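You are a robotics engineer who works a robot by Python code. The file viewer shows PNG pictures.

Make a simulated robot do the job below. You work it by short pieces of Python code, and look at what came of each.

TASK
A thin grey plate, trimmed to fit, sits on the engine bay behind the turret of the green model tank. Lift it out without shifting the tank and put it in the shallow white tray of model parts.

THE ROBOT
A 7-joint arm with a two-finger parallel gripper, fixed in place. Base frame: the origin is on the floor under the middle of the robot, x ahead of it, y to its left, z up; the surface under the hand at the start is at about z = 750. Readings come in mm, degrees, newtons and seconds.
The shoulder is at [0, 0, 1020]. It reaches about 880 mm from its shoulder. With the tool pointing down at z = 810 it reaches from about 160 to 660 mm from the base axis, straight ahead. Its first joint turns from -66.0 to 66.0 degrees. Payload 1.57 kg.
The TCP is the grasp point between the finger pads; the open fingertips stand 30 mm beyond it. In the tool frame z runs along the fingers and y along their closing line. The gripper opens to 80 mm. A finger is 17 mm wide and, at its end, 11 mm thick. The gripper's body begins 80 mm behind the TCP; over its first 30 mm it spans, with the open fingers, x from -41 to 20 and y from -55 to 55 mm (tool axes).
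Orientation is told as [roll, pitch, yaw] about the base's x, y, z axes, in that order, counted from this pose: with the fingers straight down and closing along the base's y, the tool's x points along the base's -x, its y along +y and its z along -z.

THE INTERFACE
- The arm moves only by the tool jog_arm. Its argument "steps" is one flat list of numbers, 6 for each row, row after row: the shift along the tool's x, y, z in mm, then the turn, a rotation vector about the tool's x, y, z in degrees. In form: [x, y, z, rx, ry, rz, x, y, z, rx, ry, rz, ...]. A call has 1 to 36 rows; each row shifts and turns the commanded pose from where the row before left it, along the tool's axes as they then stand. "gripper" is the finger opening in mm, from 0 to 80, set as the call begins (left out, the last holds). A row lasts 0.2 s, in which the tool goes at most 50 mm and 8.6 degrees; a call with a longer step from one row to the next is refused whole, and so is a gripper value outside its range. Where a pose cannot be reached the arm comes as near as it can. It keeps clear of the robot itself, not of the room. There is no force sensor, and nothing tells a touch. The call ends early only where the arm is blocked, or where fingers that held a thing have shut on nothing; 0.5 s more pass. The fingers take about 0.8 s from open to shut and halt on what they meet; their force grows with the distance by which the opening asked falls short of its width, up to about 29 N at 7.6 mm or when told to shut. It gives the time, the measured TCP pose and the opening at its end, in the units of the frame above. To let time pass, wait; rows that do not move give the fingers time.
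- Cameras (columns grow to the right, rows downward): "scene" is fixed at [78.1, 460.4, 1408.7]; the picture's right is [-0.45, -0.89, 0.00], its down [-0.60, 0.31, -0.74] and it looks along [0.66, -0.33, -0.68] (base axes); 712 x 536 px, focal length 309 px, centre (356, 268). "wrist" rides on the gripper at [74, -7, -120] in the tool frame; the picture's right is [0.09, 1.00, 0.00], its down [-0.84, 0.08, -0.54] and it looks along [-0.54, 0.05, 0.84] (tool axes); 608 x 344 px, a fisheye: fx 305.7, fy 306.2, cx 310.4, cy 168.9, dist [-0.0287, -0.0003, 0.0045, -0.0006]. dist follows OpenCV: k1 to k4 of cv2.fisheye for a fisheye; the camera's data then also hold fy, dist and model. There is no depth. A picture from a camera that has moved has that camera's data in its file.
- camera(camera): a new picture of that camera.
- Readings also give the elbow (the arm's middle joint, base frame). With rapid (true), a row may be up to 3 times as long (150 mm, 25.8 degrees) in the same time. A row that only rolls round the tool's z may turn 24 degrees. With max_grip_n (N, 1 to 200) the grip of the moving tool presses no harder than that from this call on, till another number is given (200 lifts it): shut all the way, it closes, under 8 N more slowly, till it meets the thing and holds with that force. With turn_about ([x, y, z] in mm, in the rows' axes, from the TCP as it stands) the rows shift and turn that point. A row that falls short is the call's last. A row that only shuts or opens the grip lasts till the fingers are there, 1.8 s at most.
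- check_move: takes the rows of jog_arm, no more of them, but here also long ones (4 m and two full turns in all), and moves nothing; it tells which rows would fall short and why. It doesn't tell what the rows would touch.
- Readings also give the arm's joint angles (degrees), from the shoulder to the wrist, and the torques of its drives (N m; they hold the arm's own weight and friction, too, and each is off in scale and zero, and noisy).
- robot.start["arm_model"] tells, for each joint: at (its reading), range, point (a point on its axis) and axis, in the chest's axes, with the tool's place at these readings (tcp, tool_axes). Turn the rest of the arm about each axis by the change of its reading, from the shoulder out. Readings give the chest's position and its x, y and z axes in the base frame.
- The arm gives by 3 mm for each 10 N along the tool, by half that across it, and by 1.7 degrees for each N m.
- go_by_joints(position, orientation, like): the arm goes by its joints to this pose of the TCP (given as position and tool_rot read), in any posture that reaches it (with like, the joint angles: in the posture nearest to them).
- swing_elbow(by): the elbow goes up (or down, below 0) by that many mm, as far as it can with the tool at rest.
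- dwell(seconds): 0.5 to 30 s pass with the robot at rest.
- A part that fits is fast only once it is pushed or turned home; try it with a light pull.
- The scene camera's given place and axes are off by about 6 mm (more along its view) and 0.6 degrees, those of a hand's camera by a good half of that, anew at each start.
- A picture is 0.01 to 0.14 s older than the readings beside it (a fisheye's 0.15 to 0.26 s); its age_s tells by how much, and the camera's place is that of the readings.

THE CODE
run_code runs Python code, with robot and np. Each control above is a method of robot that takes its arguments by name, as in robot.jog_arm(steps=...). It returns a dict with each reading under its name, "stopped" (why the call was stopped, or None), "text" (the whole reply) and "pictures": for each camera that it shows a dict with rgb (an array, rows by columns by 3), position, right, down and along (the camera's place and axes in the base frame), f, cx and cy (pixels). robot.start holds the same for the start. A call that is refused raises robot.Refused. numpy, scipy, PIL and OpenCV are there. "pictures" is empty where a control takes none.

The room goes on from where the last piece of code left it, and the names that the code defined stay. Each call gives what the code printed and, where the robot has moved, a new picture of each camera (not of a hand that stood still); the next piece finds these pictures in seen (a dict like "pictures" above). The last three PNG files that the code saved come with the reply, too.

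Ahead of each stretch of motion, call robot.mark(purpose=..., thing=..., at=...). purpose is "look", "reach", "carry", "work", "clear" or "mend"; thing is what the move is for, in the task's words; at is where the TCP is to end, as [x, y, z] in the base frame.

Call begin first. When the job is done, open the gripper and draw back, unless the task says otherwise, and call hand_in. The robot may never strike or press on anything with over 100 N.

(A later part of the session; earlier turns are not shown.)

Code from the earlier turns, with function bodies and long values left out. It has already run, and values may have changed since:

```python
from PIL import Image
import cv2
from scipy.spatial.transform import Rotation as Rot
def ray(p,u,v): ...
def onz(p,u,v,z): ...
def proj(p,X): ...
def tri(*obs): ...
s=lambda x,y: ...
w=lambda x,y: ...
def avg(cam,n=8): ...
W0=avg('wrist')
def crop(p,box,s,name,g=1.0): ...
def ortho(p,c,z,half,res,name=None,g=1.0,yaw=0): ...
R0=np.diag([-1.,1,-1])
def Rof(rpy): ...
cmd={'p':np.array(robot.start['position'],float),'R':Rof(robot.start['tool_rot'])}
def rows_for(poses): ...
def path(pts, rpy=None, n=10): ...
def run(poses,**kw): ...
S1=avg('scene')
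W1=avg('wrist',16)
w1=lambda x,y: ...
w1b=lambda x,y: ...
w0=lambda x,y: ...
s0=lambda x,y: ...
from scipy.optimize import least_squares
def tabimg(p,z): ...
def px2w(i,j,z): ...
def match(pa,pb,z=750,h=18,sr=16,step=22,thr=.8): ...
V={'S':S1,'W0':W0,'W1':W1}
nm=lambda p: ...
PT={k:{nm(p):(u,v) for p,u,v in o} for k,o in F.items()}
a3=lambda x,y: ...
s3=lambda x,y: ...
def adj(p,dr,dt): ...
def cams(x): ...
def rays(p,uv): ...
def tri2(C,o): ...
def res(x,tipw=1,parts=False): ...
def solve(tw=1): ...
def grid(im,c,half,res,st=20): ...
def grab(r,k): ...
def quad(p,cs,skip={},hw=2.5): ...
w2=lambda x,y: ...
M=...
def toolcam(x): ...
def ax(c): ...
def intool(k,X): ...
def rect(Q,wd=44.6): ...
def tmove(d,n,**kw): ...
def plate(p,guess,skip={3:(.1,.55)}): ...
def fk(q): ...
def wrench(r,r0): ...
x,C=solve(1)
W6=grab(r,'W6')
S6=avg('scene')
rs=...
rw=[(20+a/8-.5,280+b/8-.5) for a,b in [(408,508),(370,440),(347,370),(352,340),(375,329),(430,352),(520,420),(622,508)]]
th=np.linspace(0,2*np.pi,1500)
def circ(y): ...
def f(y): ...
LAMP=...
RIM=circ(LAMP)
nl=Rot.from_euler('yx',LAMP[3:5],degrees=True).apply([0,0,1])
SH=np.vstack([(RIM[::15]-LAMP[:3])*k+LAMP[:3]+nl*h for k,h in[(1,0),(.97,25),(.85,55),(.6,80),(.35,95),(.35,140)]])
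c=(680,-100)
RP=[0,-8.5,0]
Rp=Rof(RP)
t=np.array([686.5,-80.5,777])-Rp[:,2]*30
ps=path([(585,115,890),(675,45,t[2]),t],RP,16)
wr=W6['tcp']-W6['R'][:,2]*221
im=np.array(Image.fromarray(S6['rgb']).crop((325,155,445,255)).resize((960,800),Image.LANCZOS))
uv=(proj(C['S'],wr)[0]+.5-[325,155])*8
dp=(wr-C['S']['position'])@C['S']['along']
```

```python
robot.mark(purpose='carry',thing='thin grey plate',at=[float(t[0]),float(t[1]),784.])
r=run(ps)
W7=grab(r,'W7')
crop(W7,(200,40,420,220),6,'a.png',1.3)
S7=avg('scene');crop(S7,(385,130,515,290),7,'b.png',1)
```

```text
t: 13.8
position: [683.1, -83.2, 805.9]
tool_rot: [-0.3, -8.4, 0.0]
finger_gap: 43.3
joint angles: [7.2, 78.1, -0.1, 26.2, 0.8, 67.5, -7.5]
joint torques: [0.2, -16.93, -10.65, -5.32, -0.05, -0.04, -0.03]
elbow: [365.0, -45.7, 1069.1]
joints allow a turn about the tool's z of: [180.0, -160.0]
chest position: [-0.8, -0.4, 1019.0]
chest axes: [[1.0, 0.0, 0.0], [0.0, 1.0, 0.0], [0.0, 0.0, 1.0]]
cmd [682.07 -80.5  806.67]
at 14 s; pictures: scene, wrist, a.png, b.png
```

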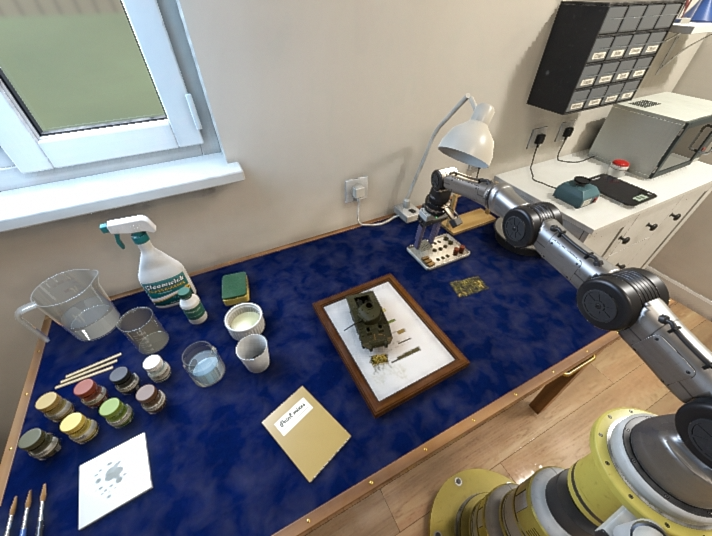

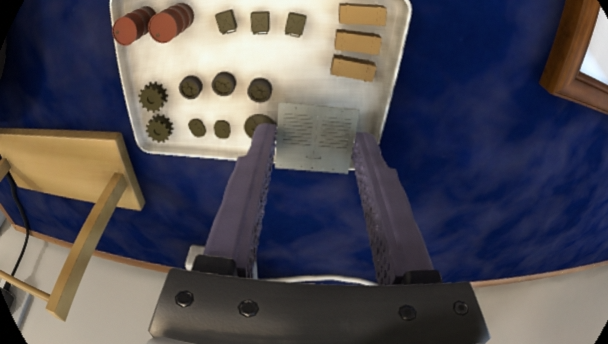

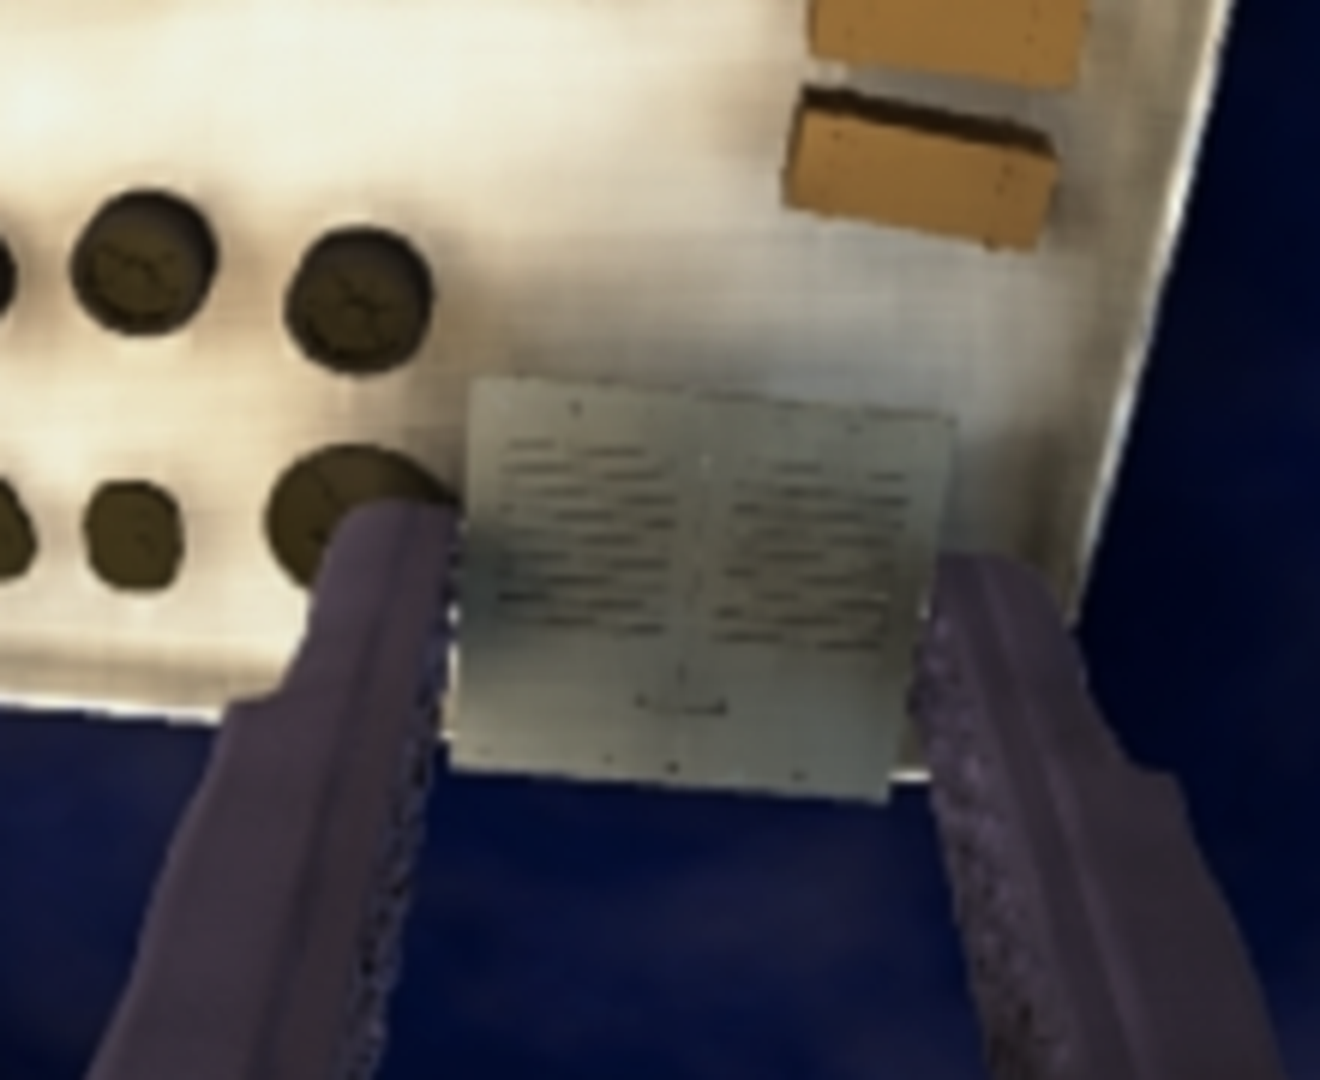

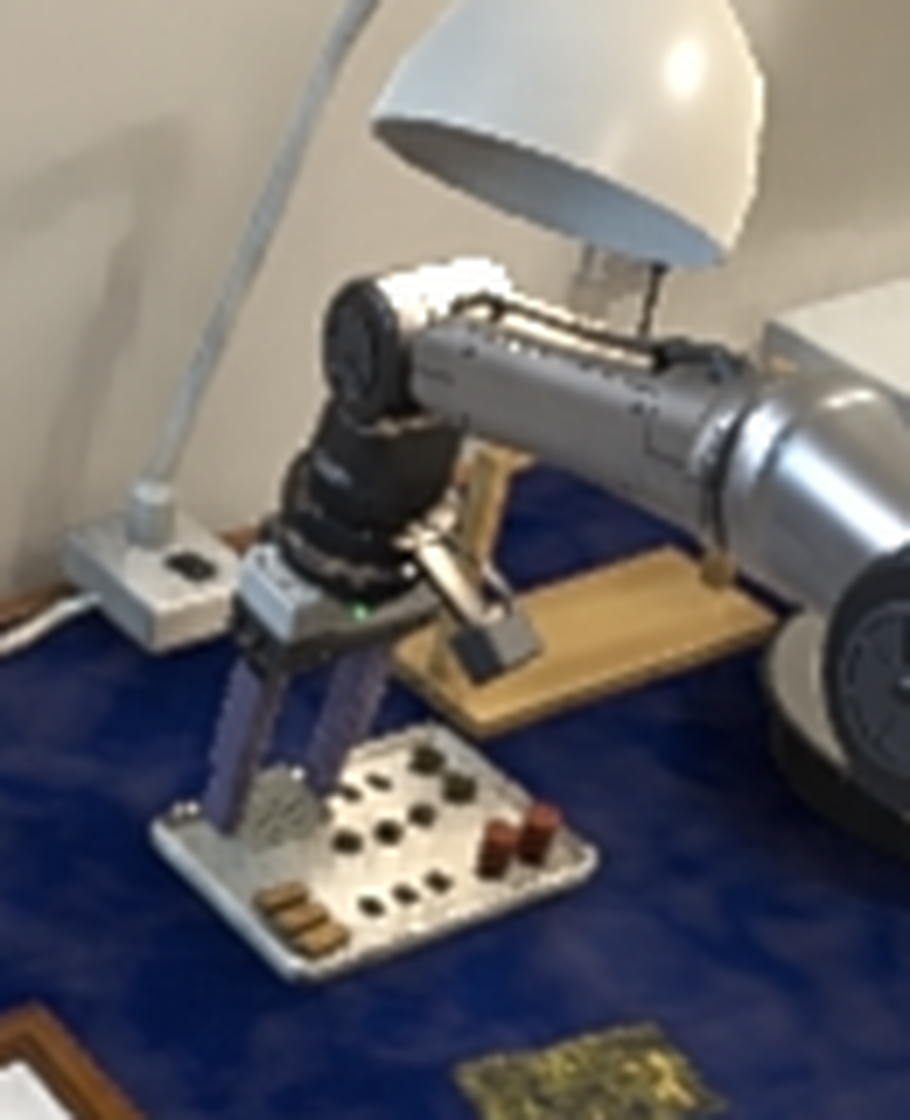

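```python
C['W7']=adj(W7,W7['R']@R0@x[6:9],W7['R']@R0@x[9:12])
for a,b in[('W1','W7'),('S','W7'),('W3','W7')]: M[(a,b)]=match(C[a],C[b],747.4,h=14,sr=7,step=12);print(len(M[(a,b)]))
w7=lambda x,y:(200+x/6-.5,40+y/6-.5)
PT['disc']={'W1':a3(268,553),'W7':w7(362,527)}
PT['oval']={'W1':a3(237,554),'W7':w7(134,537)}
PT['crate']={'W1':tuple(proj(C['W1'],[662.5,-61.5,750])[0]),'W3':tuple(proj(C['W3'],[663.5,-65,750])[0]),'W7':w7(1034,252)}
x,C=solve(1);TCn=toolcam(x)
def toworld(k,X): return (np.atleast_2d(X)-TCn['position'])@ax(TCn)@ax(C[k]).T+C[k]['position']
print('tip',toworld('W7',[0,0,30]))
c=(685,-80);ims=[]
for z in(750,758):
    im=grid(ortho(C['W7'],c,z,55,8),c,55,8,10)
    for (x0,x1,y0,y1) in[(-21,21,-22.3,22.3),(-8.5,8.5,22,34.5),(-8.5,8.5,-34.5,-22)]:
        Wd=toworld('W7',[[x0,y0,30],[x1,y0,30],[x1,y1,30],[x0,y1,30]])
        cv2.polylines(im,[np.int32((Wd[:,[1,0]]-[c[1],c[0]]+55)*8)],True,(0,255,0),1)
    ims.append(im)
Image.fromarray(np.hstack(ims)).save('a.png')
```

```text
106
184
40
[  0.18   0.16   0.19   3.21   4.49  -6.92  -0.15   0.14   0.43  -5.97  -2.02   4.11 748.51   8.     0.57]
[[-0.   -0.01 -0.1   0.56  0.88  0.01]
 [-0.04 -0.05  0.01 -1.41 -0.14  1.43]
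 [ 0.02 -0.13  0.02  0.07 -0.22  1.18]
 [-0.04 -0.01  0.02  0.07 -0.07 -0.1 ]
 [-0.01  0.19 -0.03 -0.1  -0.33 -0.85]
 [ 0.14  0.11  0.06  0.07  0.18 -0.65]]
{'W0W1': 0.4, 'SW0': 0.3, 'SW1': 0.3, 'W1W2': 0.18, 'W0W2': 0.31, 'SW2': 0.33, 'W1W3': 0.32, 'W2W3': 0.27, 'SW3': 0.41, 'W3W4': 0.1, 'W1W4': 0.25, 'W1W7': 0.39, 'SW7': 0.52, 'W3W7': 0.43, 'pl_n-': 0.55, 'pl_f-': 0.22, 'pl_f+': 0.27, 'h_f-': 0.75, 'h_f+': 0.89, 'cup': 0.09, 'hat-': 0.2, 'hat+': 0.42, 'pap1': 0.29, 'nb1': 0.51, 'nb2': 0.41, 'pap2': 0.43, 'pap3': 0.14, 'gun': 0.15, 'pl_n+': 0.27, 'cap+': 0.04, 'b1': 0.03, 'b2': 0.49, 'b3': 0.1, 'bay': 0.1, 'disc': 0.61, 'oval': 0.23, 'crate': 0.15, 'tips': 0.68, 'prior': 1.05}
pl_n- [518.82 194.11 812.36]
pl_f- [560.38 194.02 806.38]
pl_f+ [560.53 238.45 807.16]
h_f- [565.32 173.44 800.27]
h_f+ [578.58 246.94 802.01]
cup [502.2  219.89 833.01]
hat- [449.44 218.77 810.9 ]
hat+ [455.04 246.96 809.92]
pap1 [609.28  96.62 761.68]
nb1 [423.57 426.38 753.7 ]
nb2 [387.1  526.55 752.76]
pap2 [320.25  89.77 760.49]
pap3 [315.91 295.28 759.43]
gun [470.39 302.52 822.28]
pl_n+ [519.55 238.35 812.32]
cap+ [529.62 248.59 807.59]
b1 [542.32 245.03 808.63]
b2 [556.49 244.1  800.19]
b3 [533.69 188.11 800.04]
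bay [516.8  199.78 810.3 ]
disc [ 696.91 -117.28  754.52]
oval [ 700.91 -143.14  754.28]
crate [654.86 -53.66 760.37]
tip [[687.79 -82.34 776.89]]
at 14 s; pictures: a.png
```

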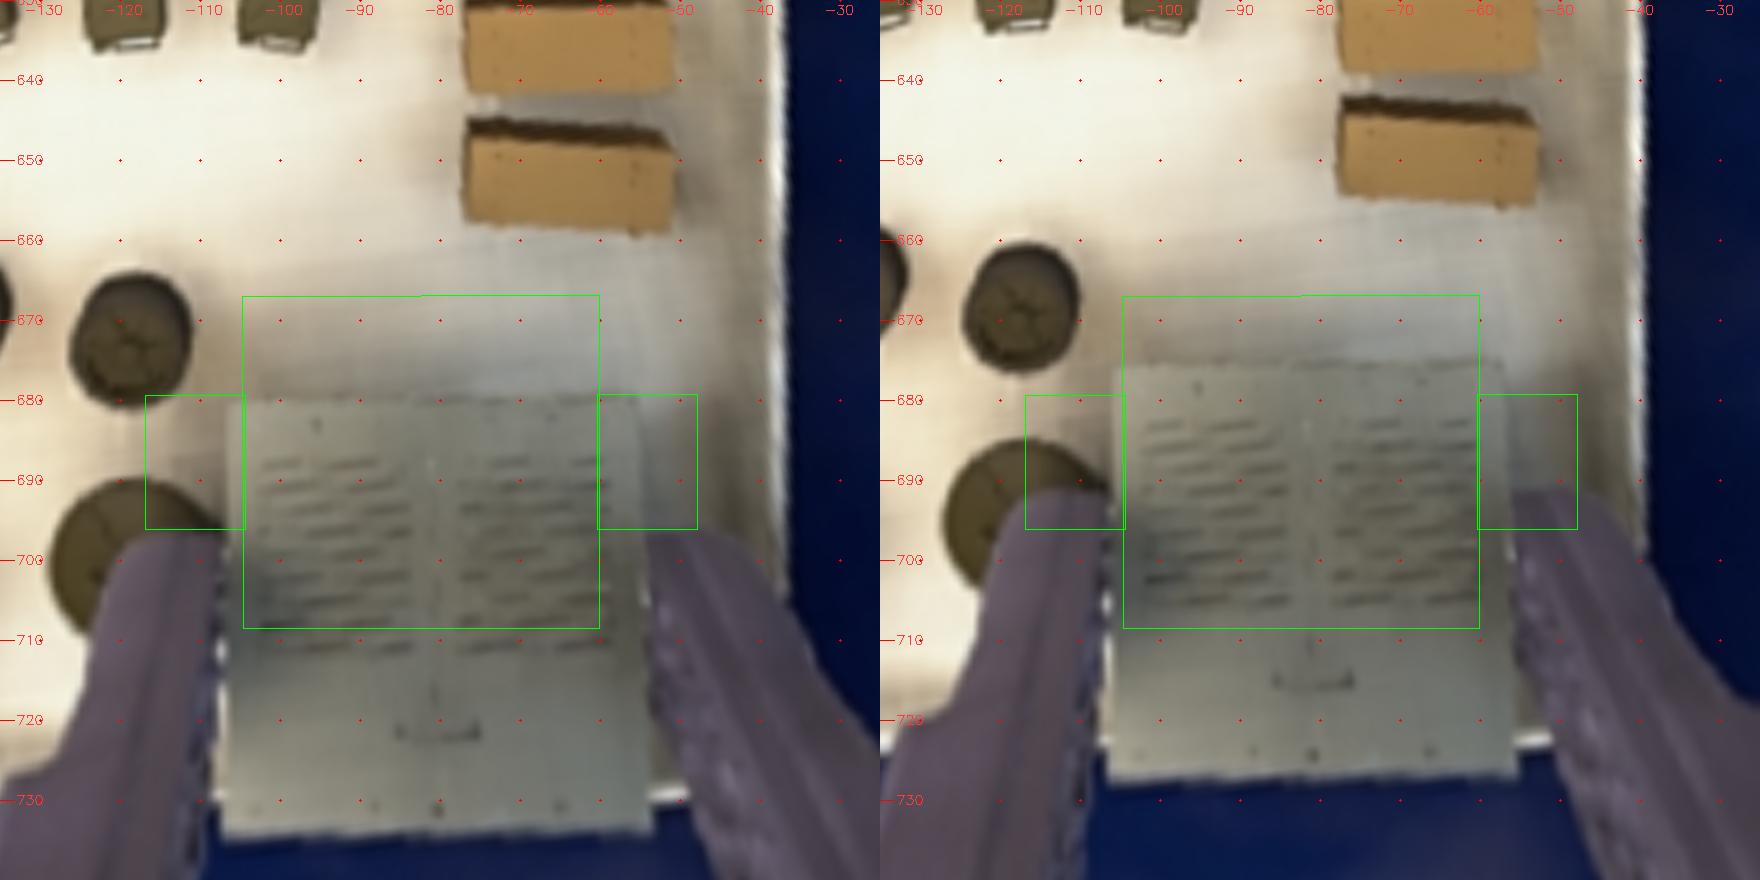

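```python
t=cmd['p']+[-2,3.5,-21.5]
robot.mark(purpose='carry',thing='thin grey plate',at=[float(v) for v in t])
r=run(path([t+[0,0,12],t],None,6))
W8=grab(r,'W8');del V['W8']
print(wrench(r,W7['r'])[0])
crop(W8,(200,40,420,220),6,'a.png',.9)
Image.fromarray(np.hstack([np.array(Image.fromarray(p['rgb']).crop((265,92,370,182)).resize((840,720),Image.LANCZOS)) for p in(W7,W8)])).save('b.png')
```

```text
t: 15.1
position: [681.0, -77.7, 787.4]
tool_rot: [0.1, -8.5, 0.0]
finger_gap: 43.3
joint angles: [6.8, 77.2, 2.2, 28.5, 1.3, 63.6, -7.3]
joint torques: [-0.1, -14.98, -9.17, -4.59, 0.04, -0.14, -0.04]
elbow: [362.5, -43.9, 1066.0]
joints allow a turn about the tool's z of: [180.0, -160.0]
chest position: [-0.9, -0.4, 1019.0]
chest axes: [[1.0, 0.0, 0.0001], [0.0, 1.0, 0.0], [-0.0001, 0.0, 1.0]]
cmd [680.07 -77.   785.17]
[  0.59  -0.29  -3.39  19.27 -34.47  10.02]
at 15 s; pictures: scene, wrist, a.png, b.png
```

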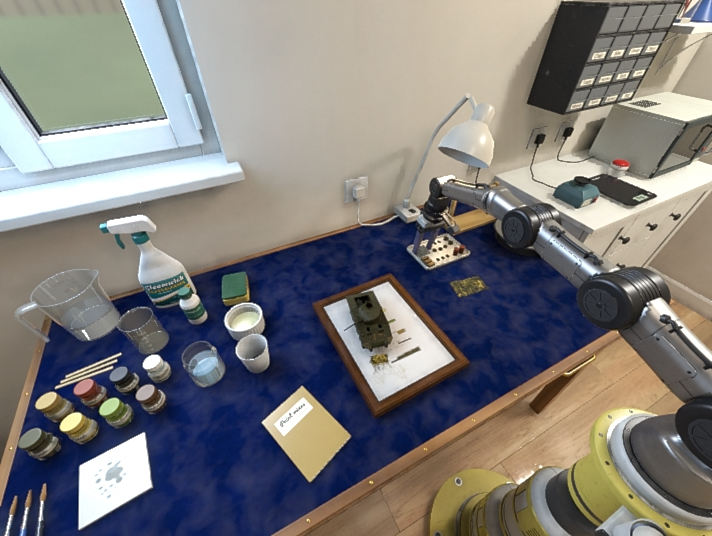

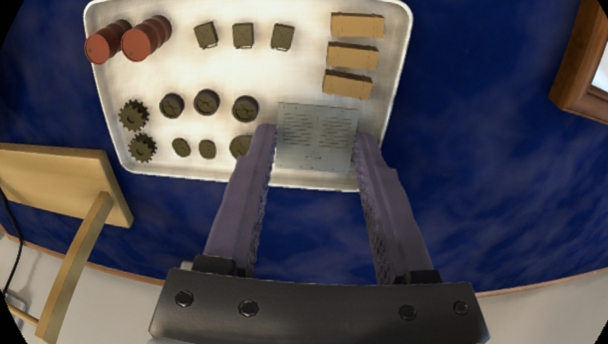

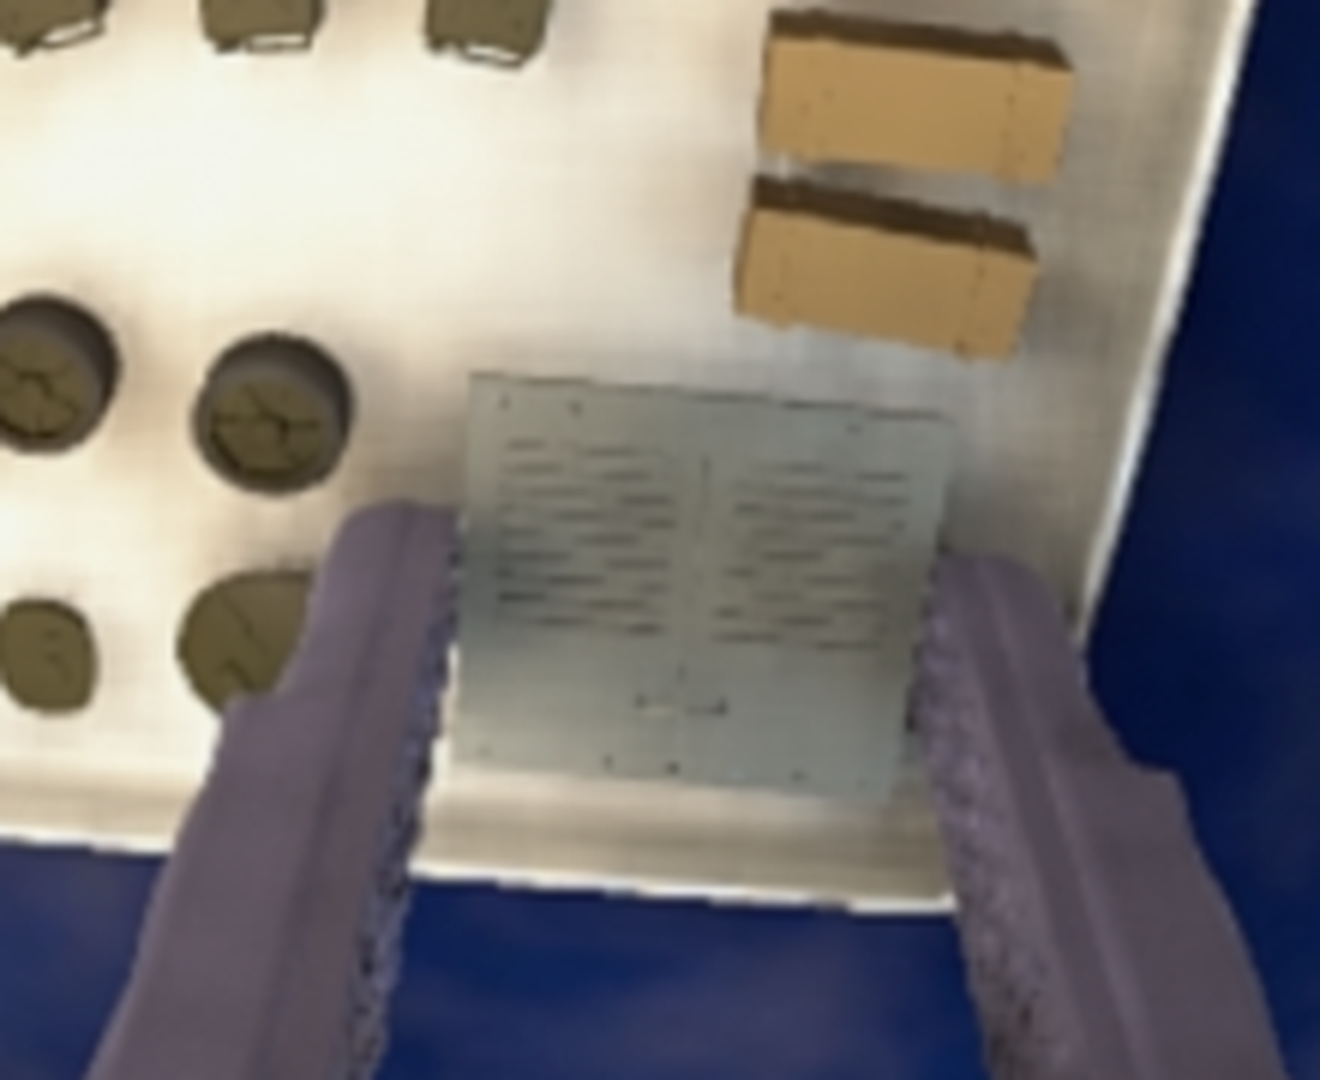

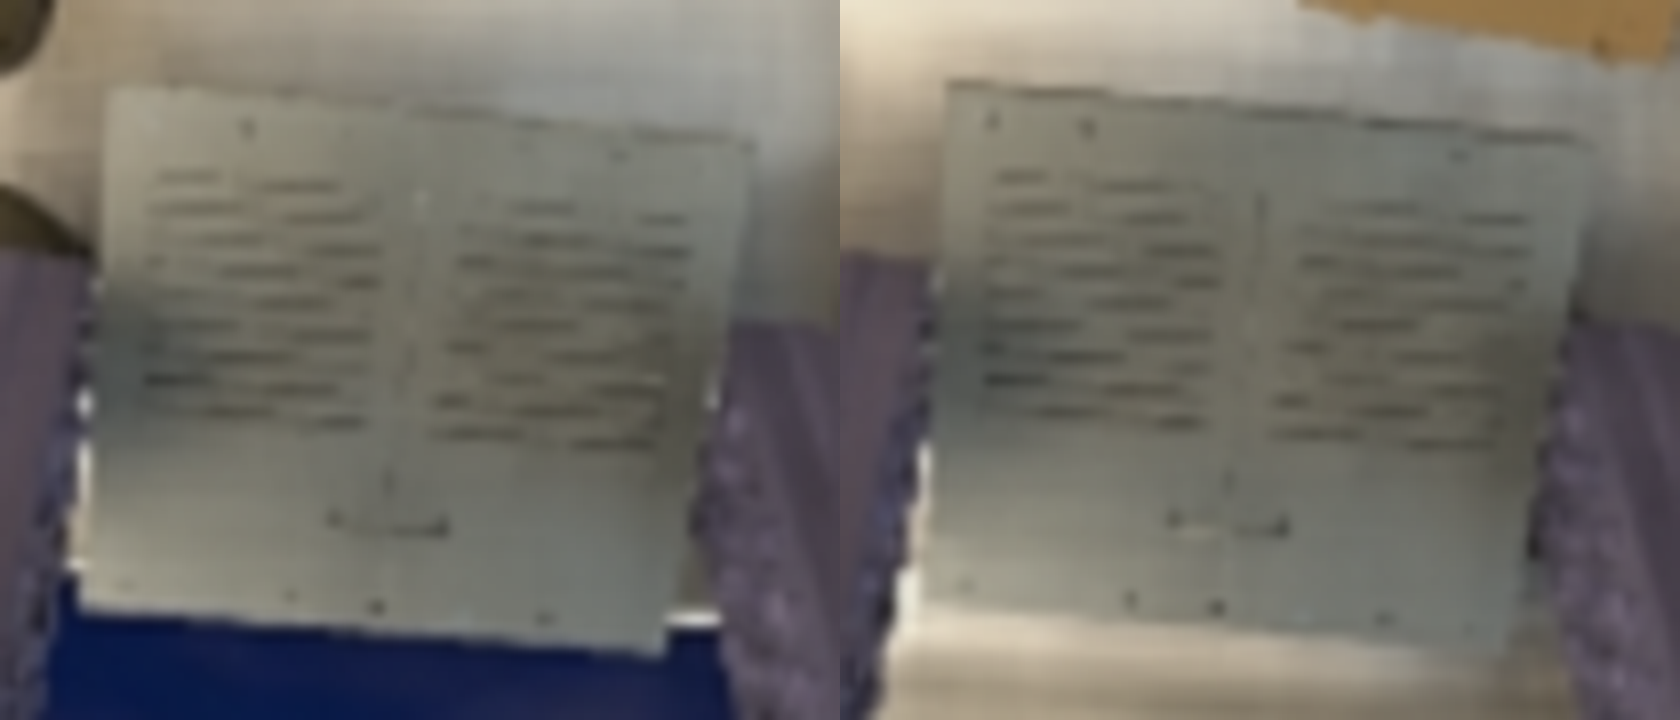

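```python
t=cmd['p']+[-3,0,24]
robot.mark(purpose='clear',thing='thin grey plate',at=[float(v) for v in t])
ps=[(cmd['p'].copy(),cmd['R'].copy())]*3+path([t],None,4)
r=run(ps,gripper=47.5)
W9=grab(r,'W9');del V['W9']
crop(W9,(200,20,420,200),6,'a.png',.9)
```

```text
t: 17.1
position: [677.4, -77.2, 808.2]
tool_rot: [0.1, -8.5, 0.0]
finger_gap: 47.5
joint angles: [6.9, 73.3, 3.1, 31.5, 1.3, 63.5, -7.3]
joint torques: [0.03, -16.64, -10.39, -5.28, -0.02, -0.03, -0.01]
elbow: [361.0, -44.2, 1089.6]
joints allow a turn about the tool's z of: [180.0, -160.0]
chest position: [-0.8, -0.4, 1019.0]
chest axes: [[1.0, 0.0, 0.0], [0.0, 1.0, 0.0], [0.0, 0.0, 1.0]]
cmd [677.07 -77.   809.17]
at 17 s; pictures: scene, wrist, a.png
```

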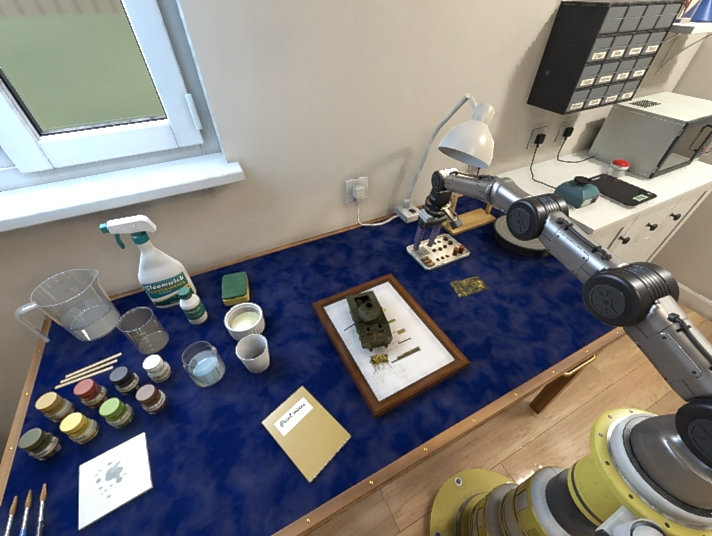

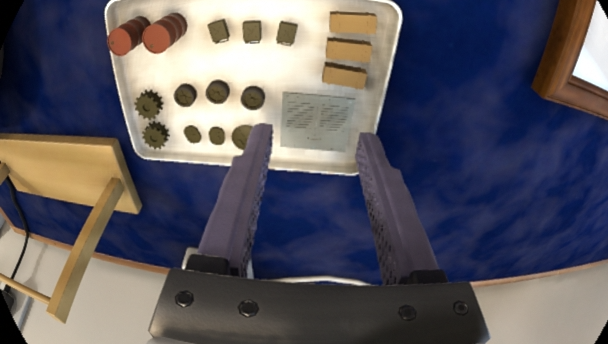

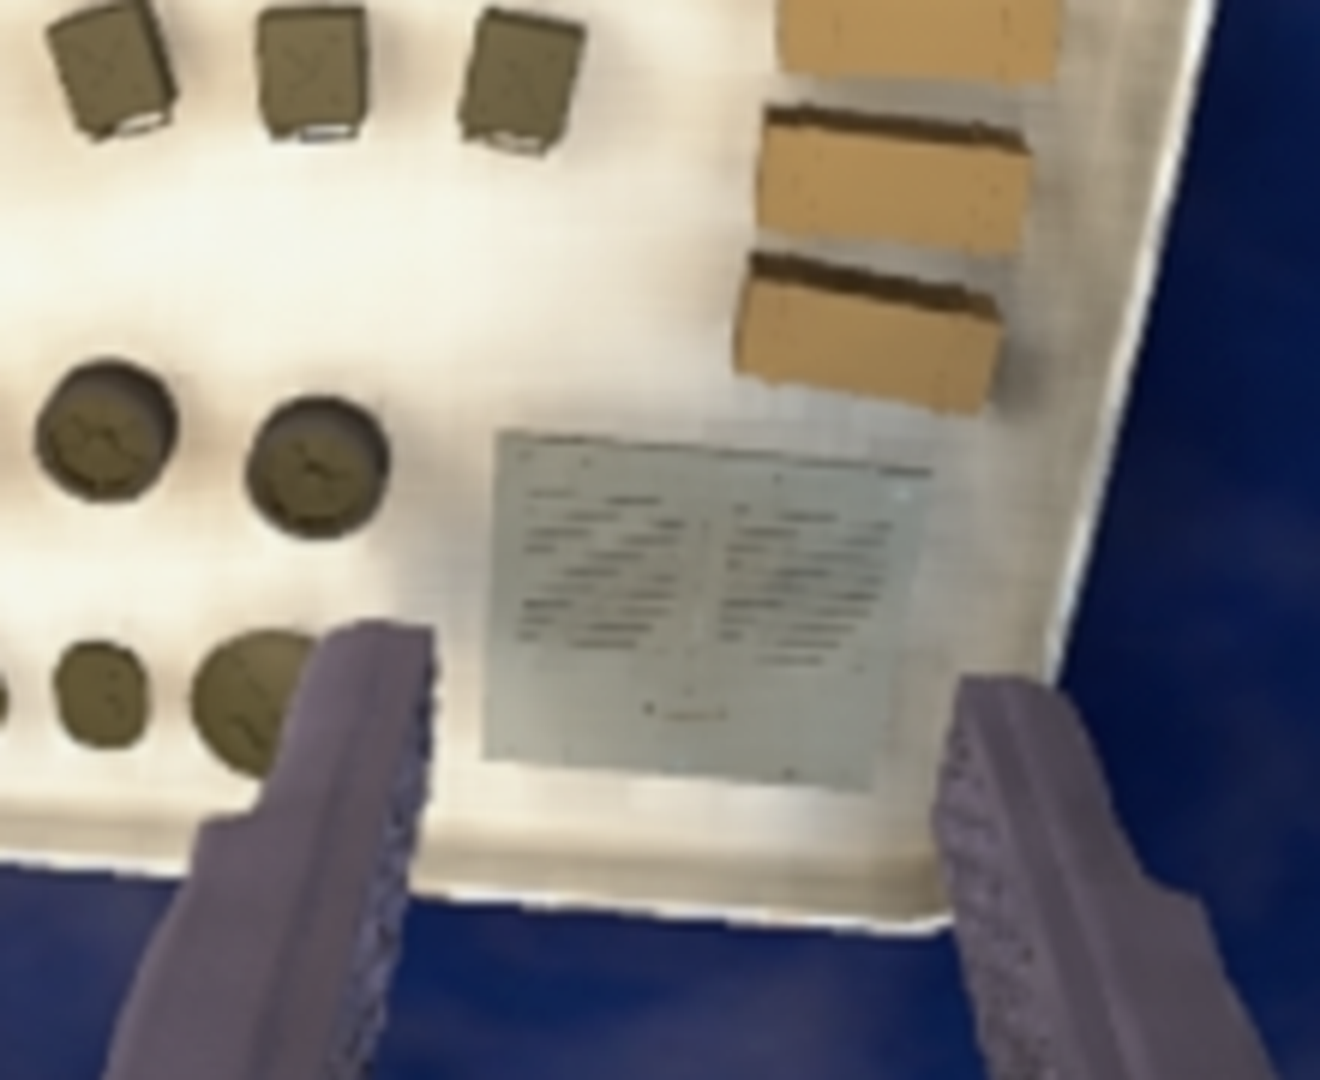

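```python
ps=path([(630,-10,812),(550,-10,850),(520,-10,930)],[0,0,0],10)
cl=min(np.linalg.norm(SH-(p-R[:,2]*221),axis=1).min() for p,R in ps);print(cl)
assert cl>68
robot.mark(purpose='clear',thing='shallow white tray of model parts',at=[520,-10,930])
r=run(ps,gripper=80)
SE=avg('scene')
f=lambda p,b:np.array(Image.fromarray(p['rgb']).crop(b).resize(((b[2]-b[0])*5,(b[3]-b[1])*5),Image.LANCZOS))
b=(320,220,480,380)
Image.fromarray(np.hstack([f(S1,b),f(SE,b)])).save('a.png')
for nme,(x0,y0,x1,y1) in{'tank':(354,312,392,348),'tray':(432,234,472,262),'lamp':(436,95,498,170)}.items():
    g=lambda p:p['f32'][y0:y1,x0:x1].mean(2).astype(np.float32)
    print(nme,cv2.findTransformECC(g(S1),g(SE),np.eye(2,3,dtype=np.float32),cv2.MOTION_EUCLIDEAN))
```

```text
77.15715833909292
t: 19.6
position: [521.2, -9.9, 930.6]
tool_rot: [-0.1, -0.1, 0.1]
finger_gap: 79.5
joint angles: [1.0, 32.1, 17.1, 71.6, -0.1, 59.1, -1.0]
joint torques: [0.11, -12.34, -9.27, -4.79, -0.04, 0.12, -0.02]
elbow: [255.4, -4.1, 1276.1]
joints allow a turn about the tool's z of: [170.0, -170.0]
chest position: [-0.8, -0.4, 1019.0]
chest axes: [[1.0, 0.0, 0.0], [0.0, 1.0, 0.0], [0.0, 0.0, 1.0]]
cmd [520. -10. 930.]
tank (0.9934607044156474, array([[ 1.  ,  0.01, -0.08],
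       [-0.01,  1.  ,  0.28]], dtype=float32))
tray (0.8448312852381074, array([[ 1.  ,  0.03,  0.11],
       [-0.03,  1.  ,  0.59]], dtype=float32))
lamp (0.4897080469200843, array([[ 1.  ,  0.08, -7.85],
       [-0.08,  1.  ,  6.61]], dtype=float32))
at 20 s; pictures: scene, wrist, a.png
```

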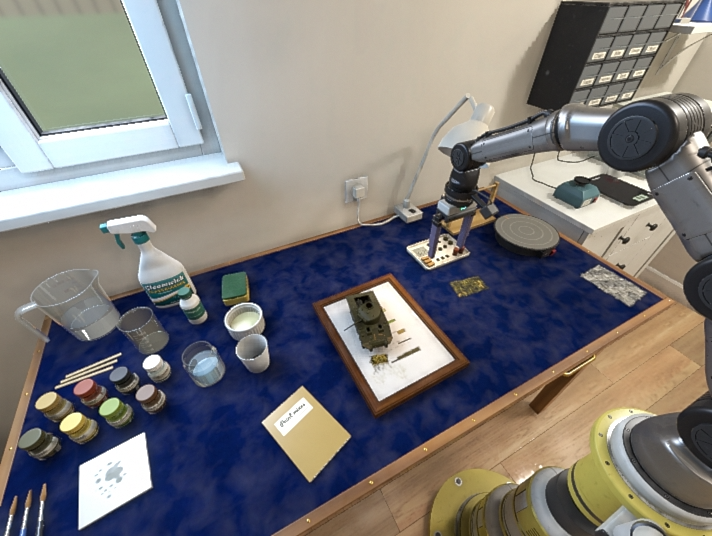

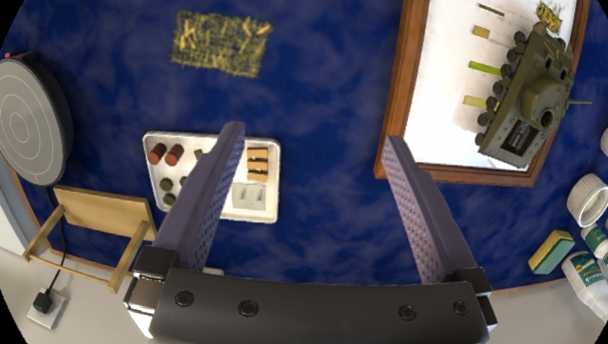

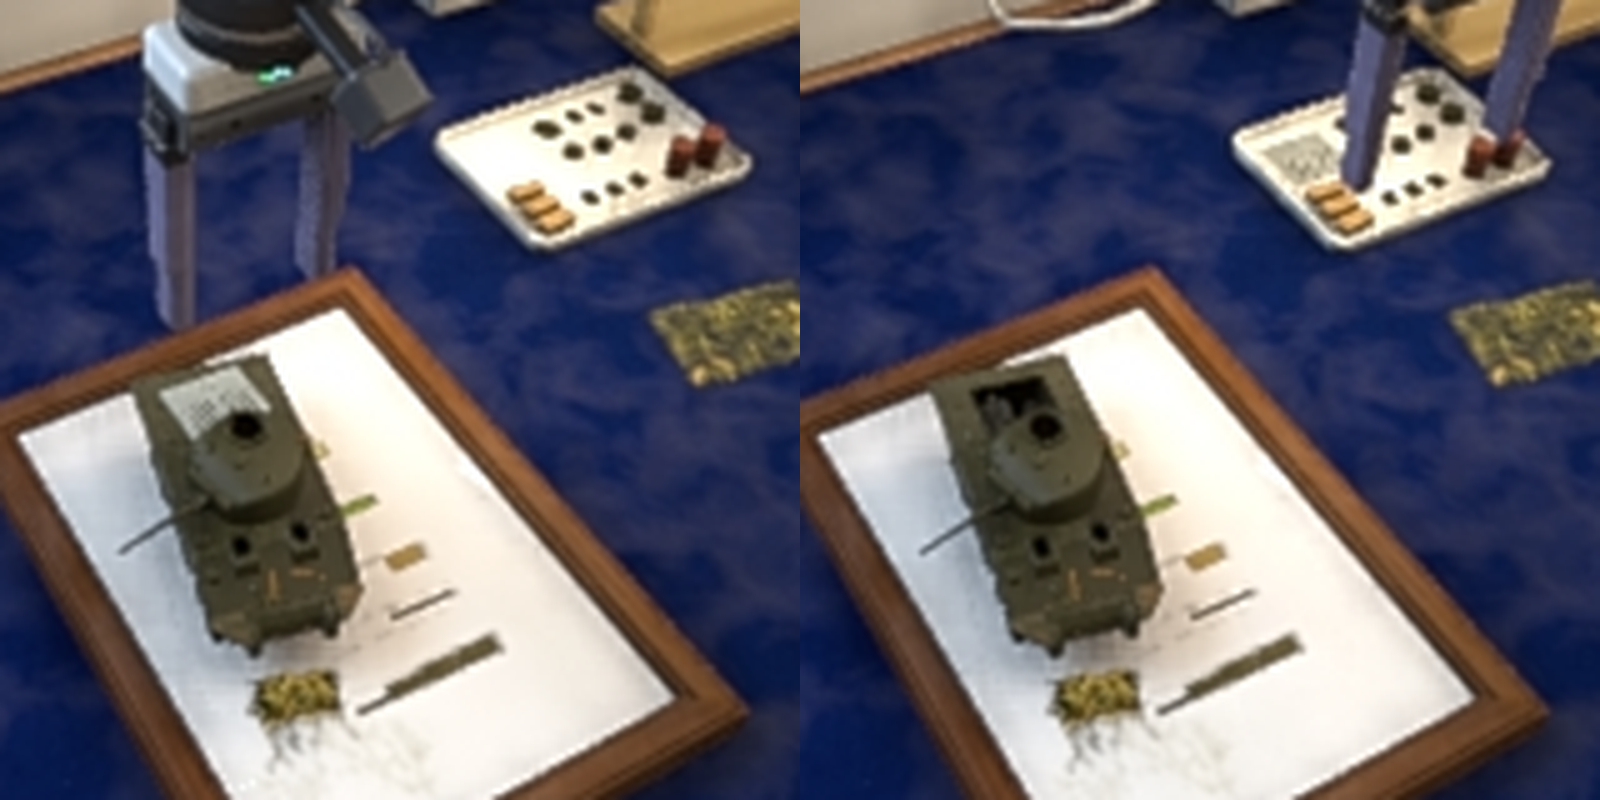

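```python
for nme,(x0,y0,x1,y1),mm in[('tank front',(356,324,394,352),2.3),('tank cupola',(363,303,378,314),2.3),('tank rear corner',(370,288,380,297),2.4),('tray crates',(416,259,436,272),3.1),('tray right',(456,251,473,261),3.4),('tray left',(404,242,413,254),3.3),('lamp top',(455,90,498,120),3),('lamp base',(392,198,424,225),3.7)]:
    g=lambda p:p['f32'][y0:y1,x0:x1].mean(2).astype(np.float32)
    cc,Wm=cv2.findTransformECC(g(S1),g(SE),np.eye(2,3,dtype=np.float32),cv2.MOTION_TRANSLATION,(3,100,1e-5),None,1)
    print(nme,round(cc,3),Wm[:,2]*mm,'mm')
```

```text
tank front 0.995 [0.17 0.13] mm
tank cupola 0.871 [-0.33  0.24] mm
tank rear corner 0.972 [-0.81  0.5 ] mm
tray crates 0.987 [-1.06  0.53] mm
tray right 0.96 [-1.36  0.26] mm
tray left 0.993 [-2.08  0.55] mm
lamp top 0.998 [ 0.04 -0.05] mm
lamp base 0.997 [-0.02 -0.01] mm
at 20 s; pictures: none, as the robot has not moved
```

Request:
hand_in()

```text
Handed in.
```

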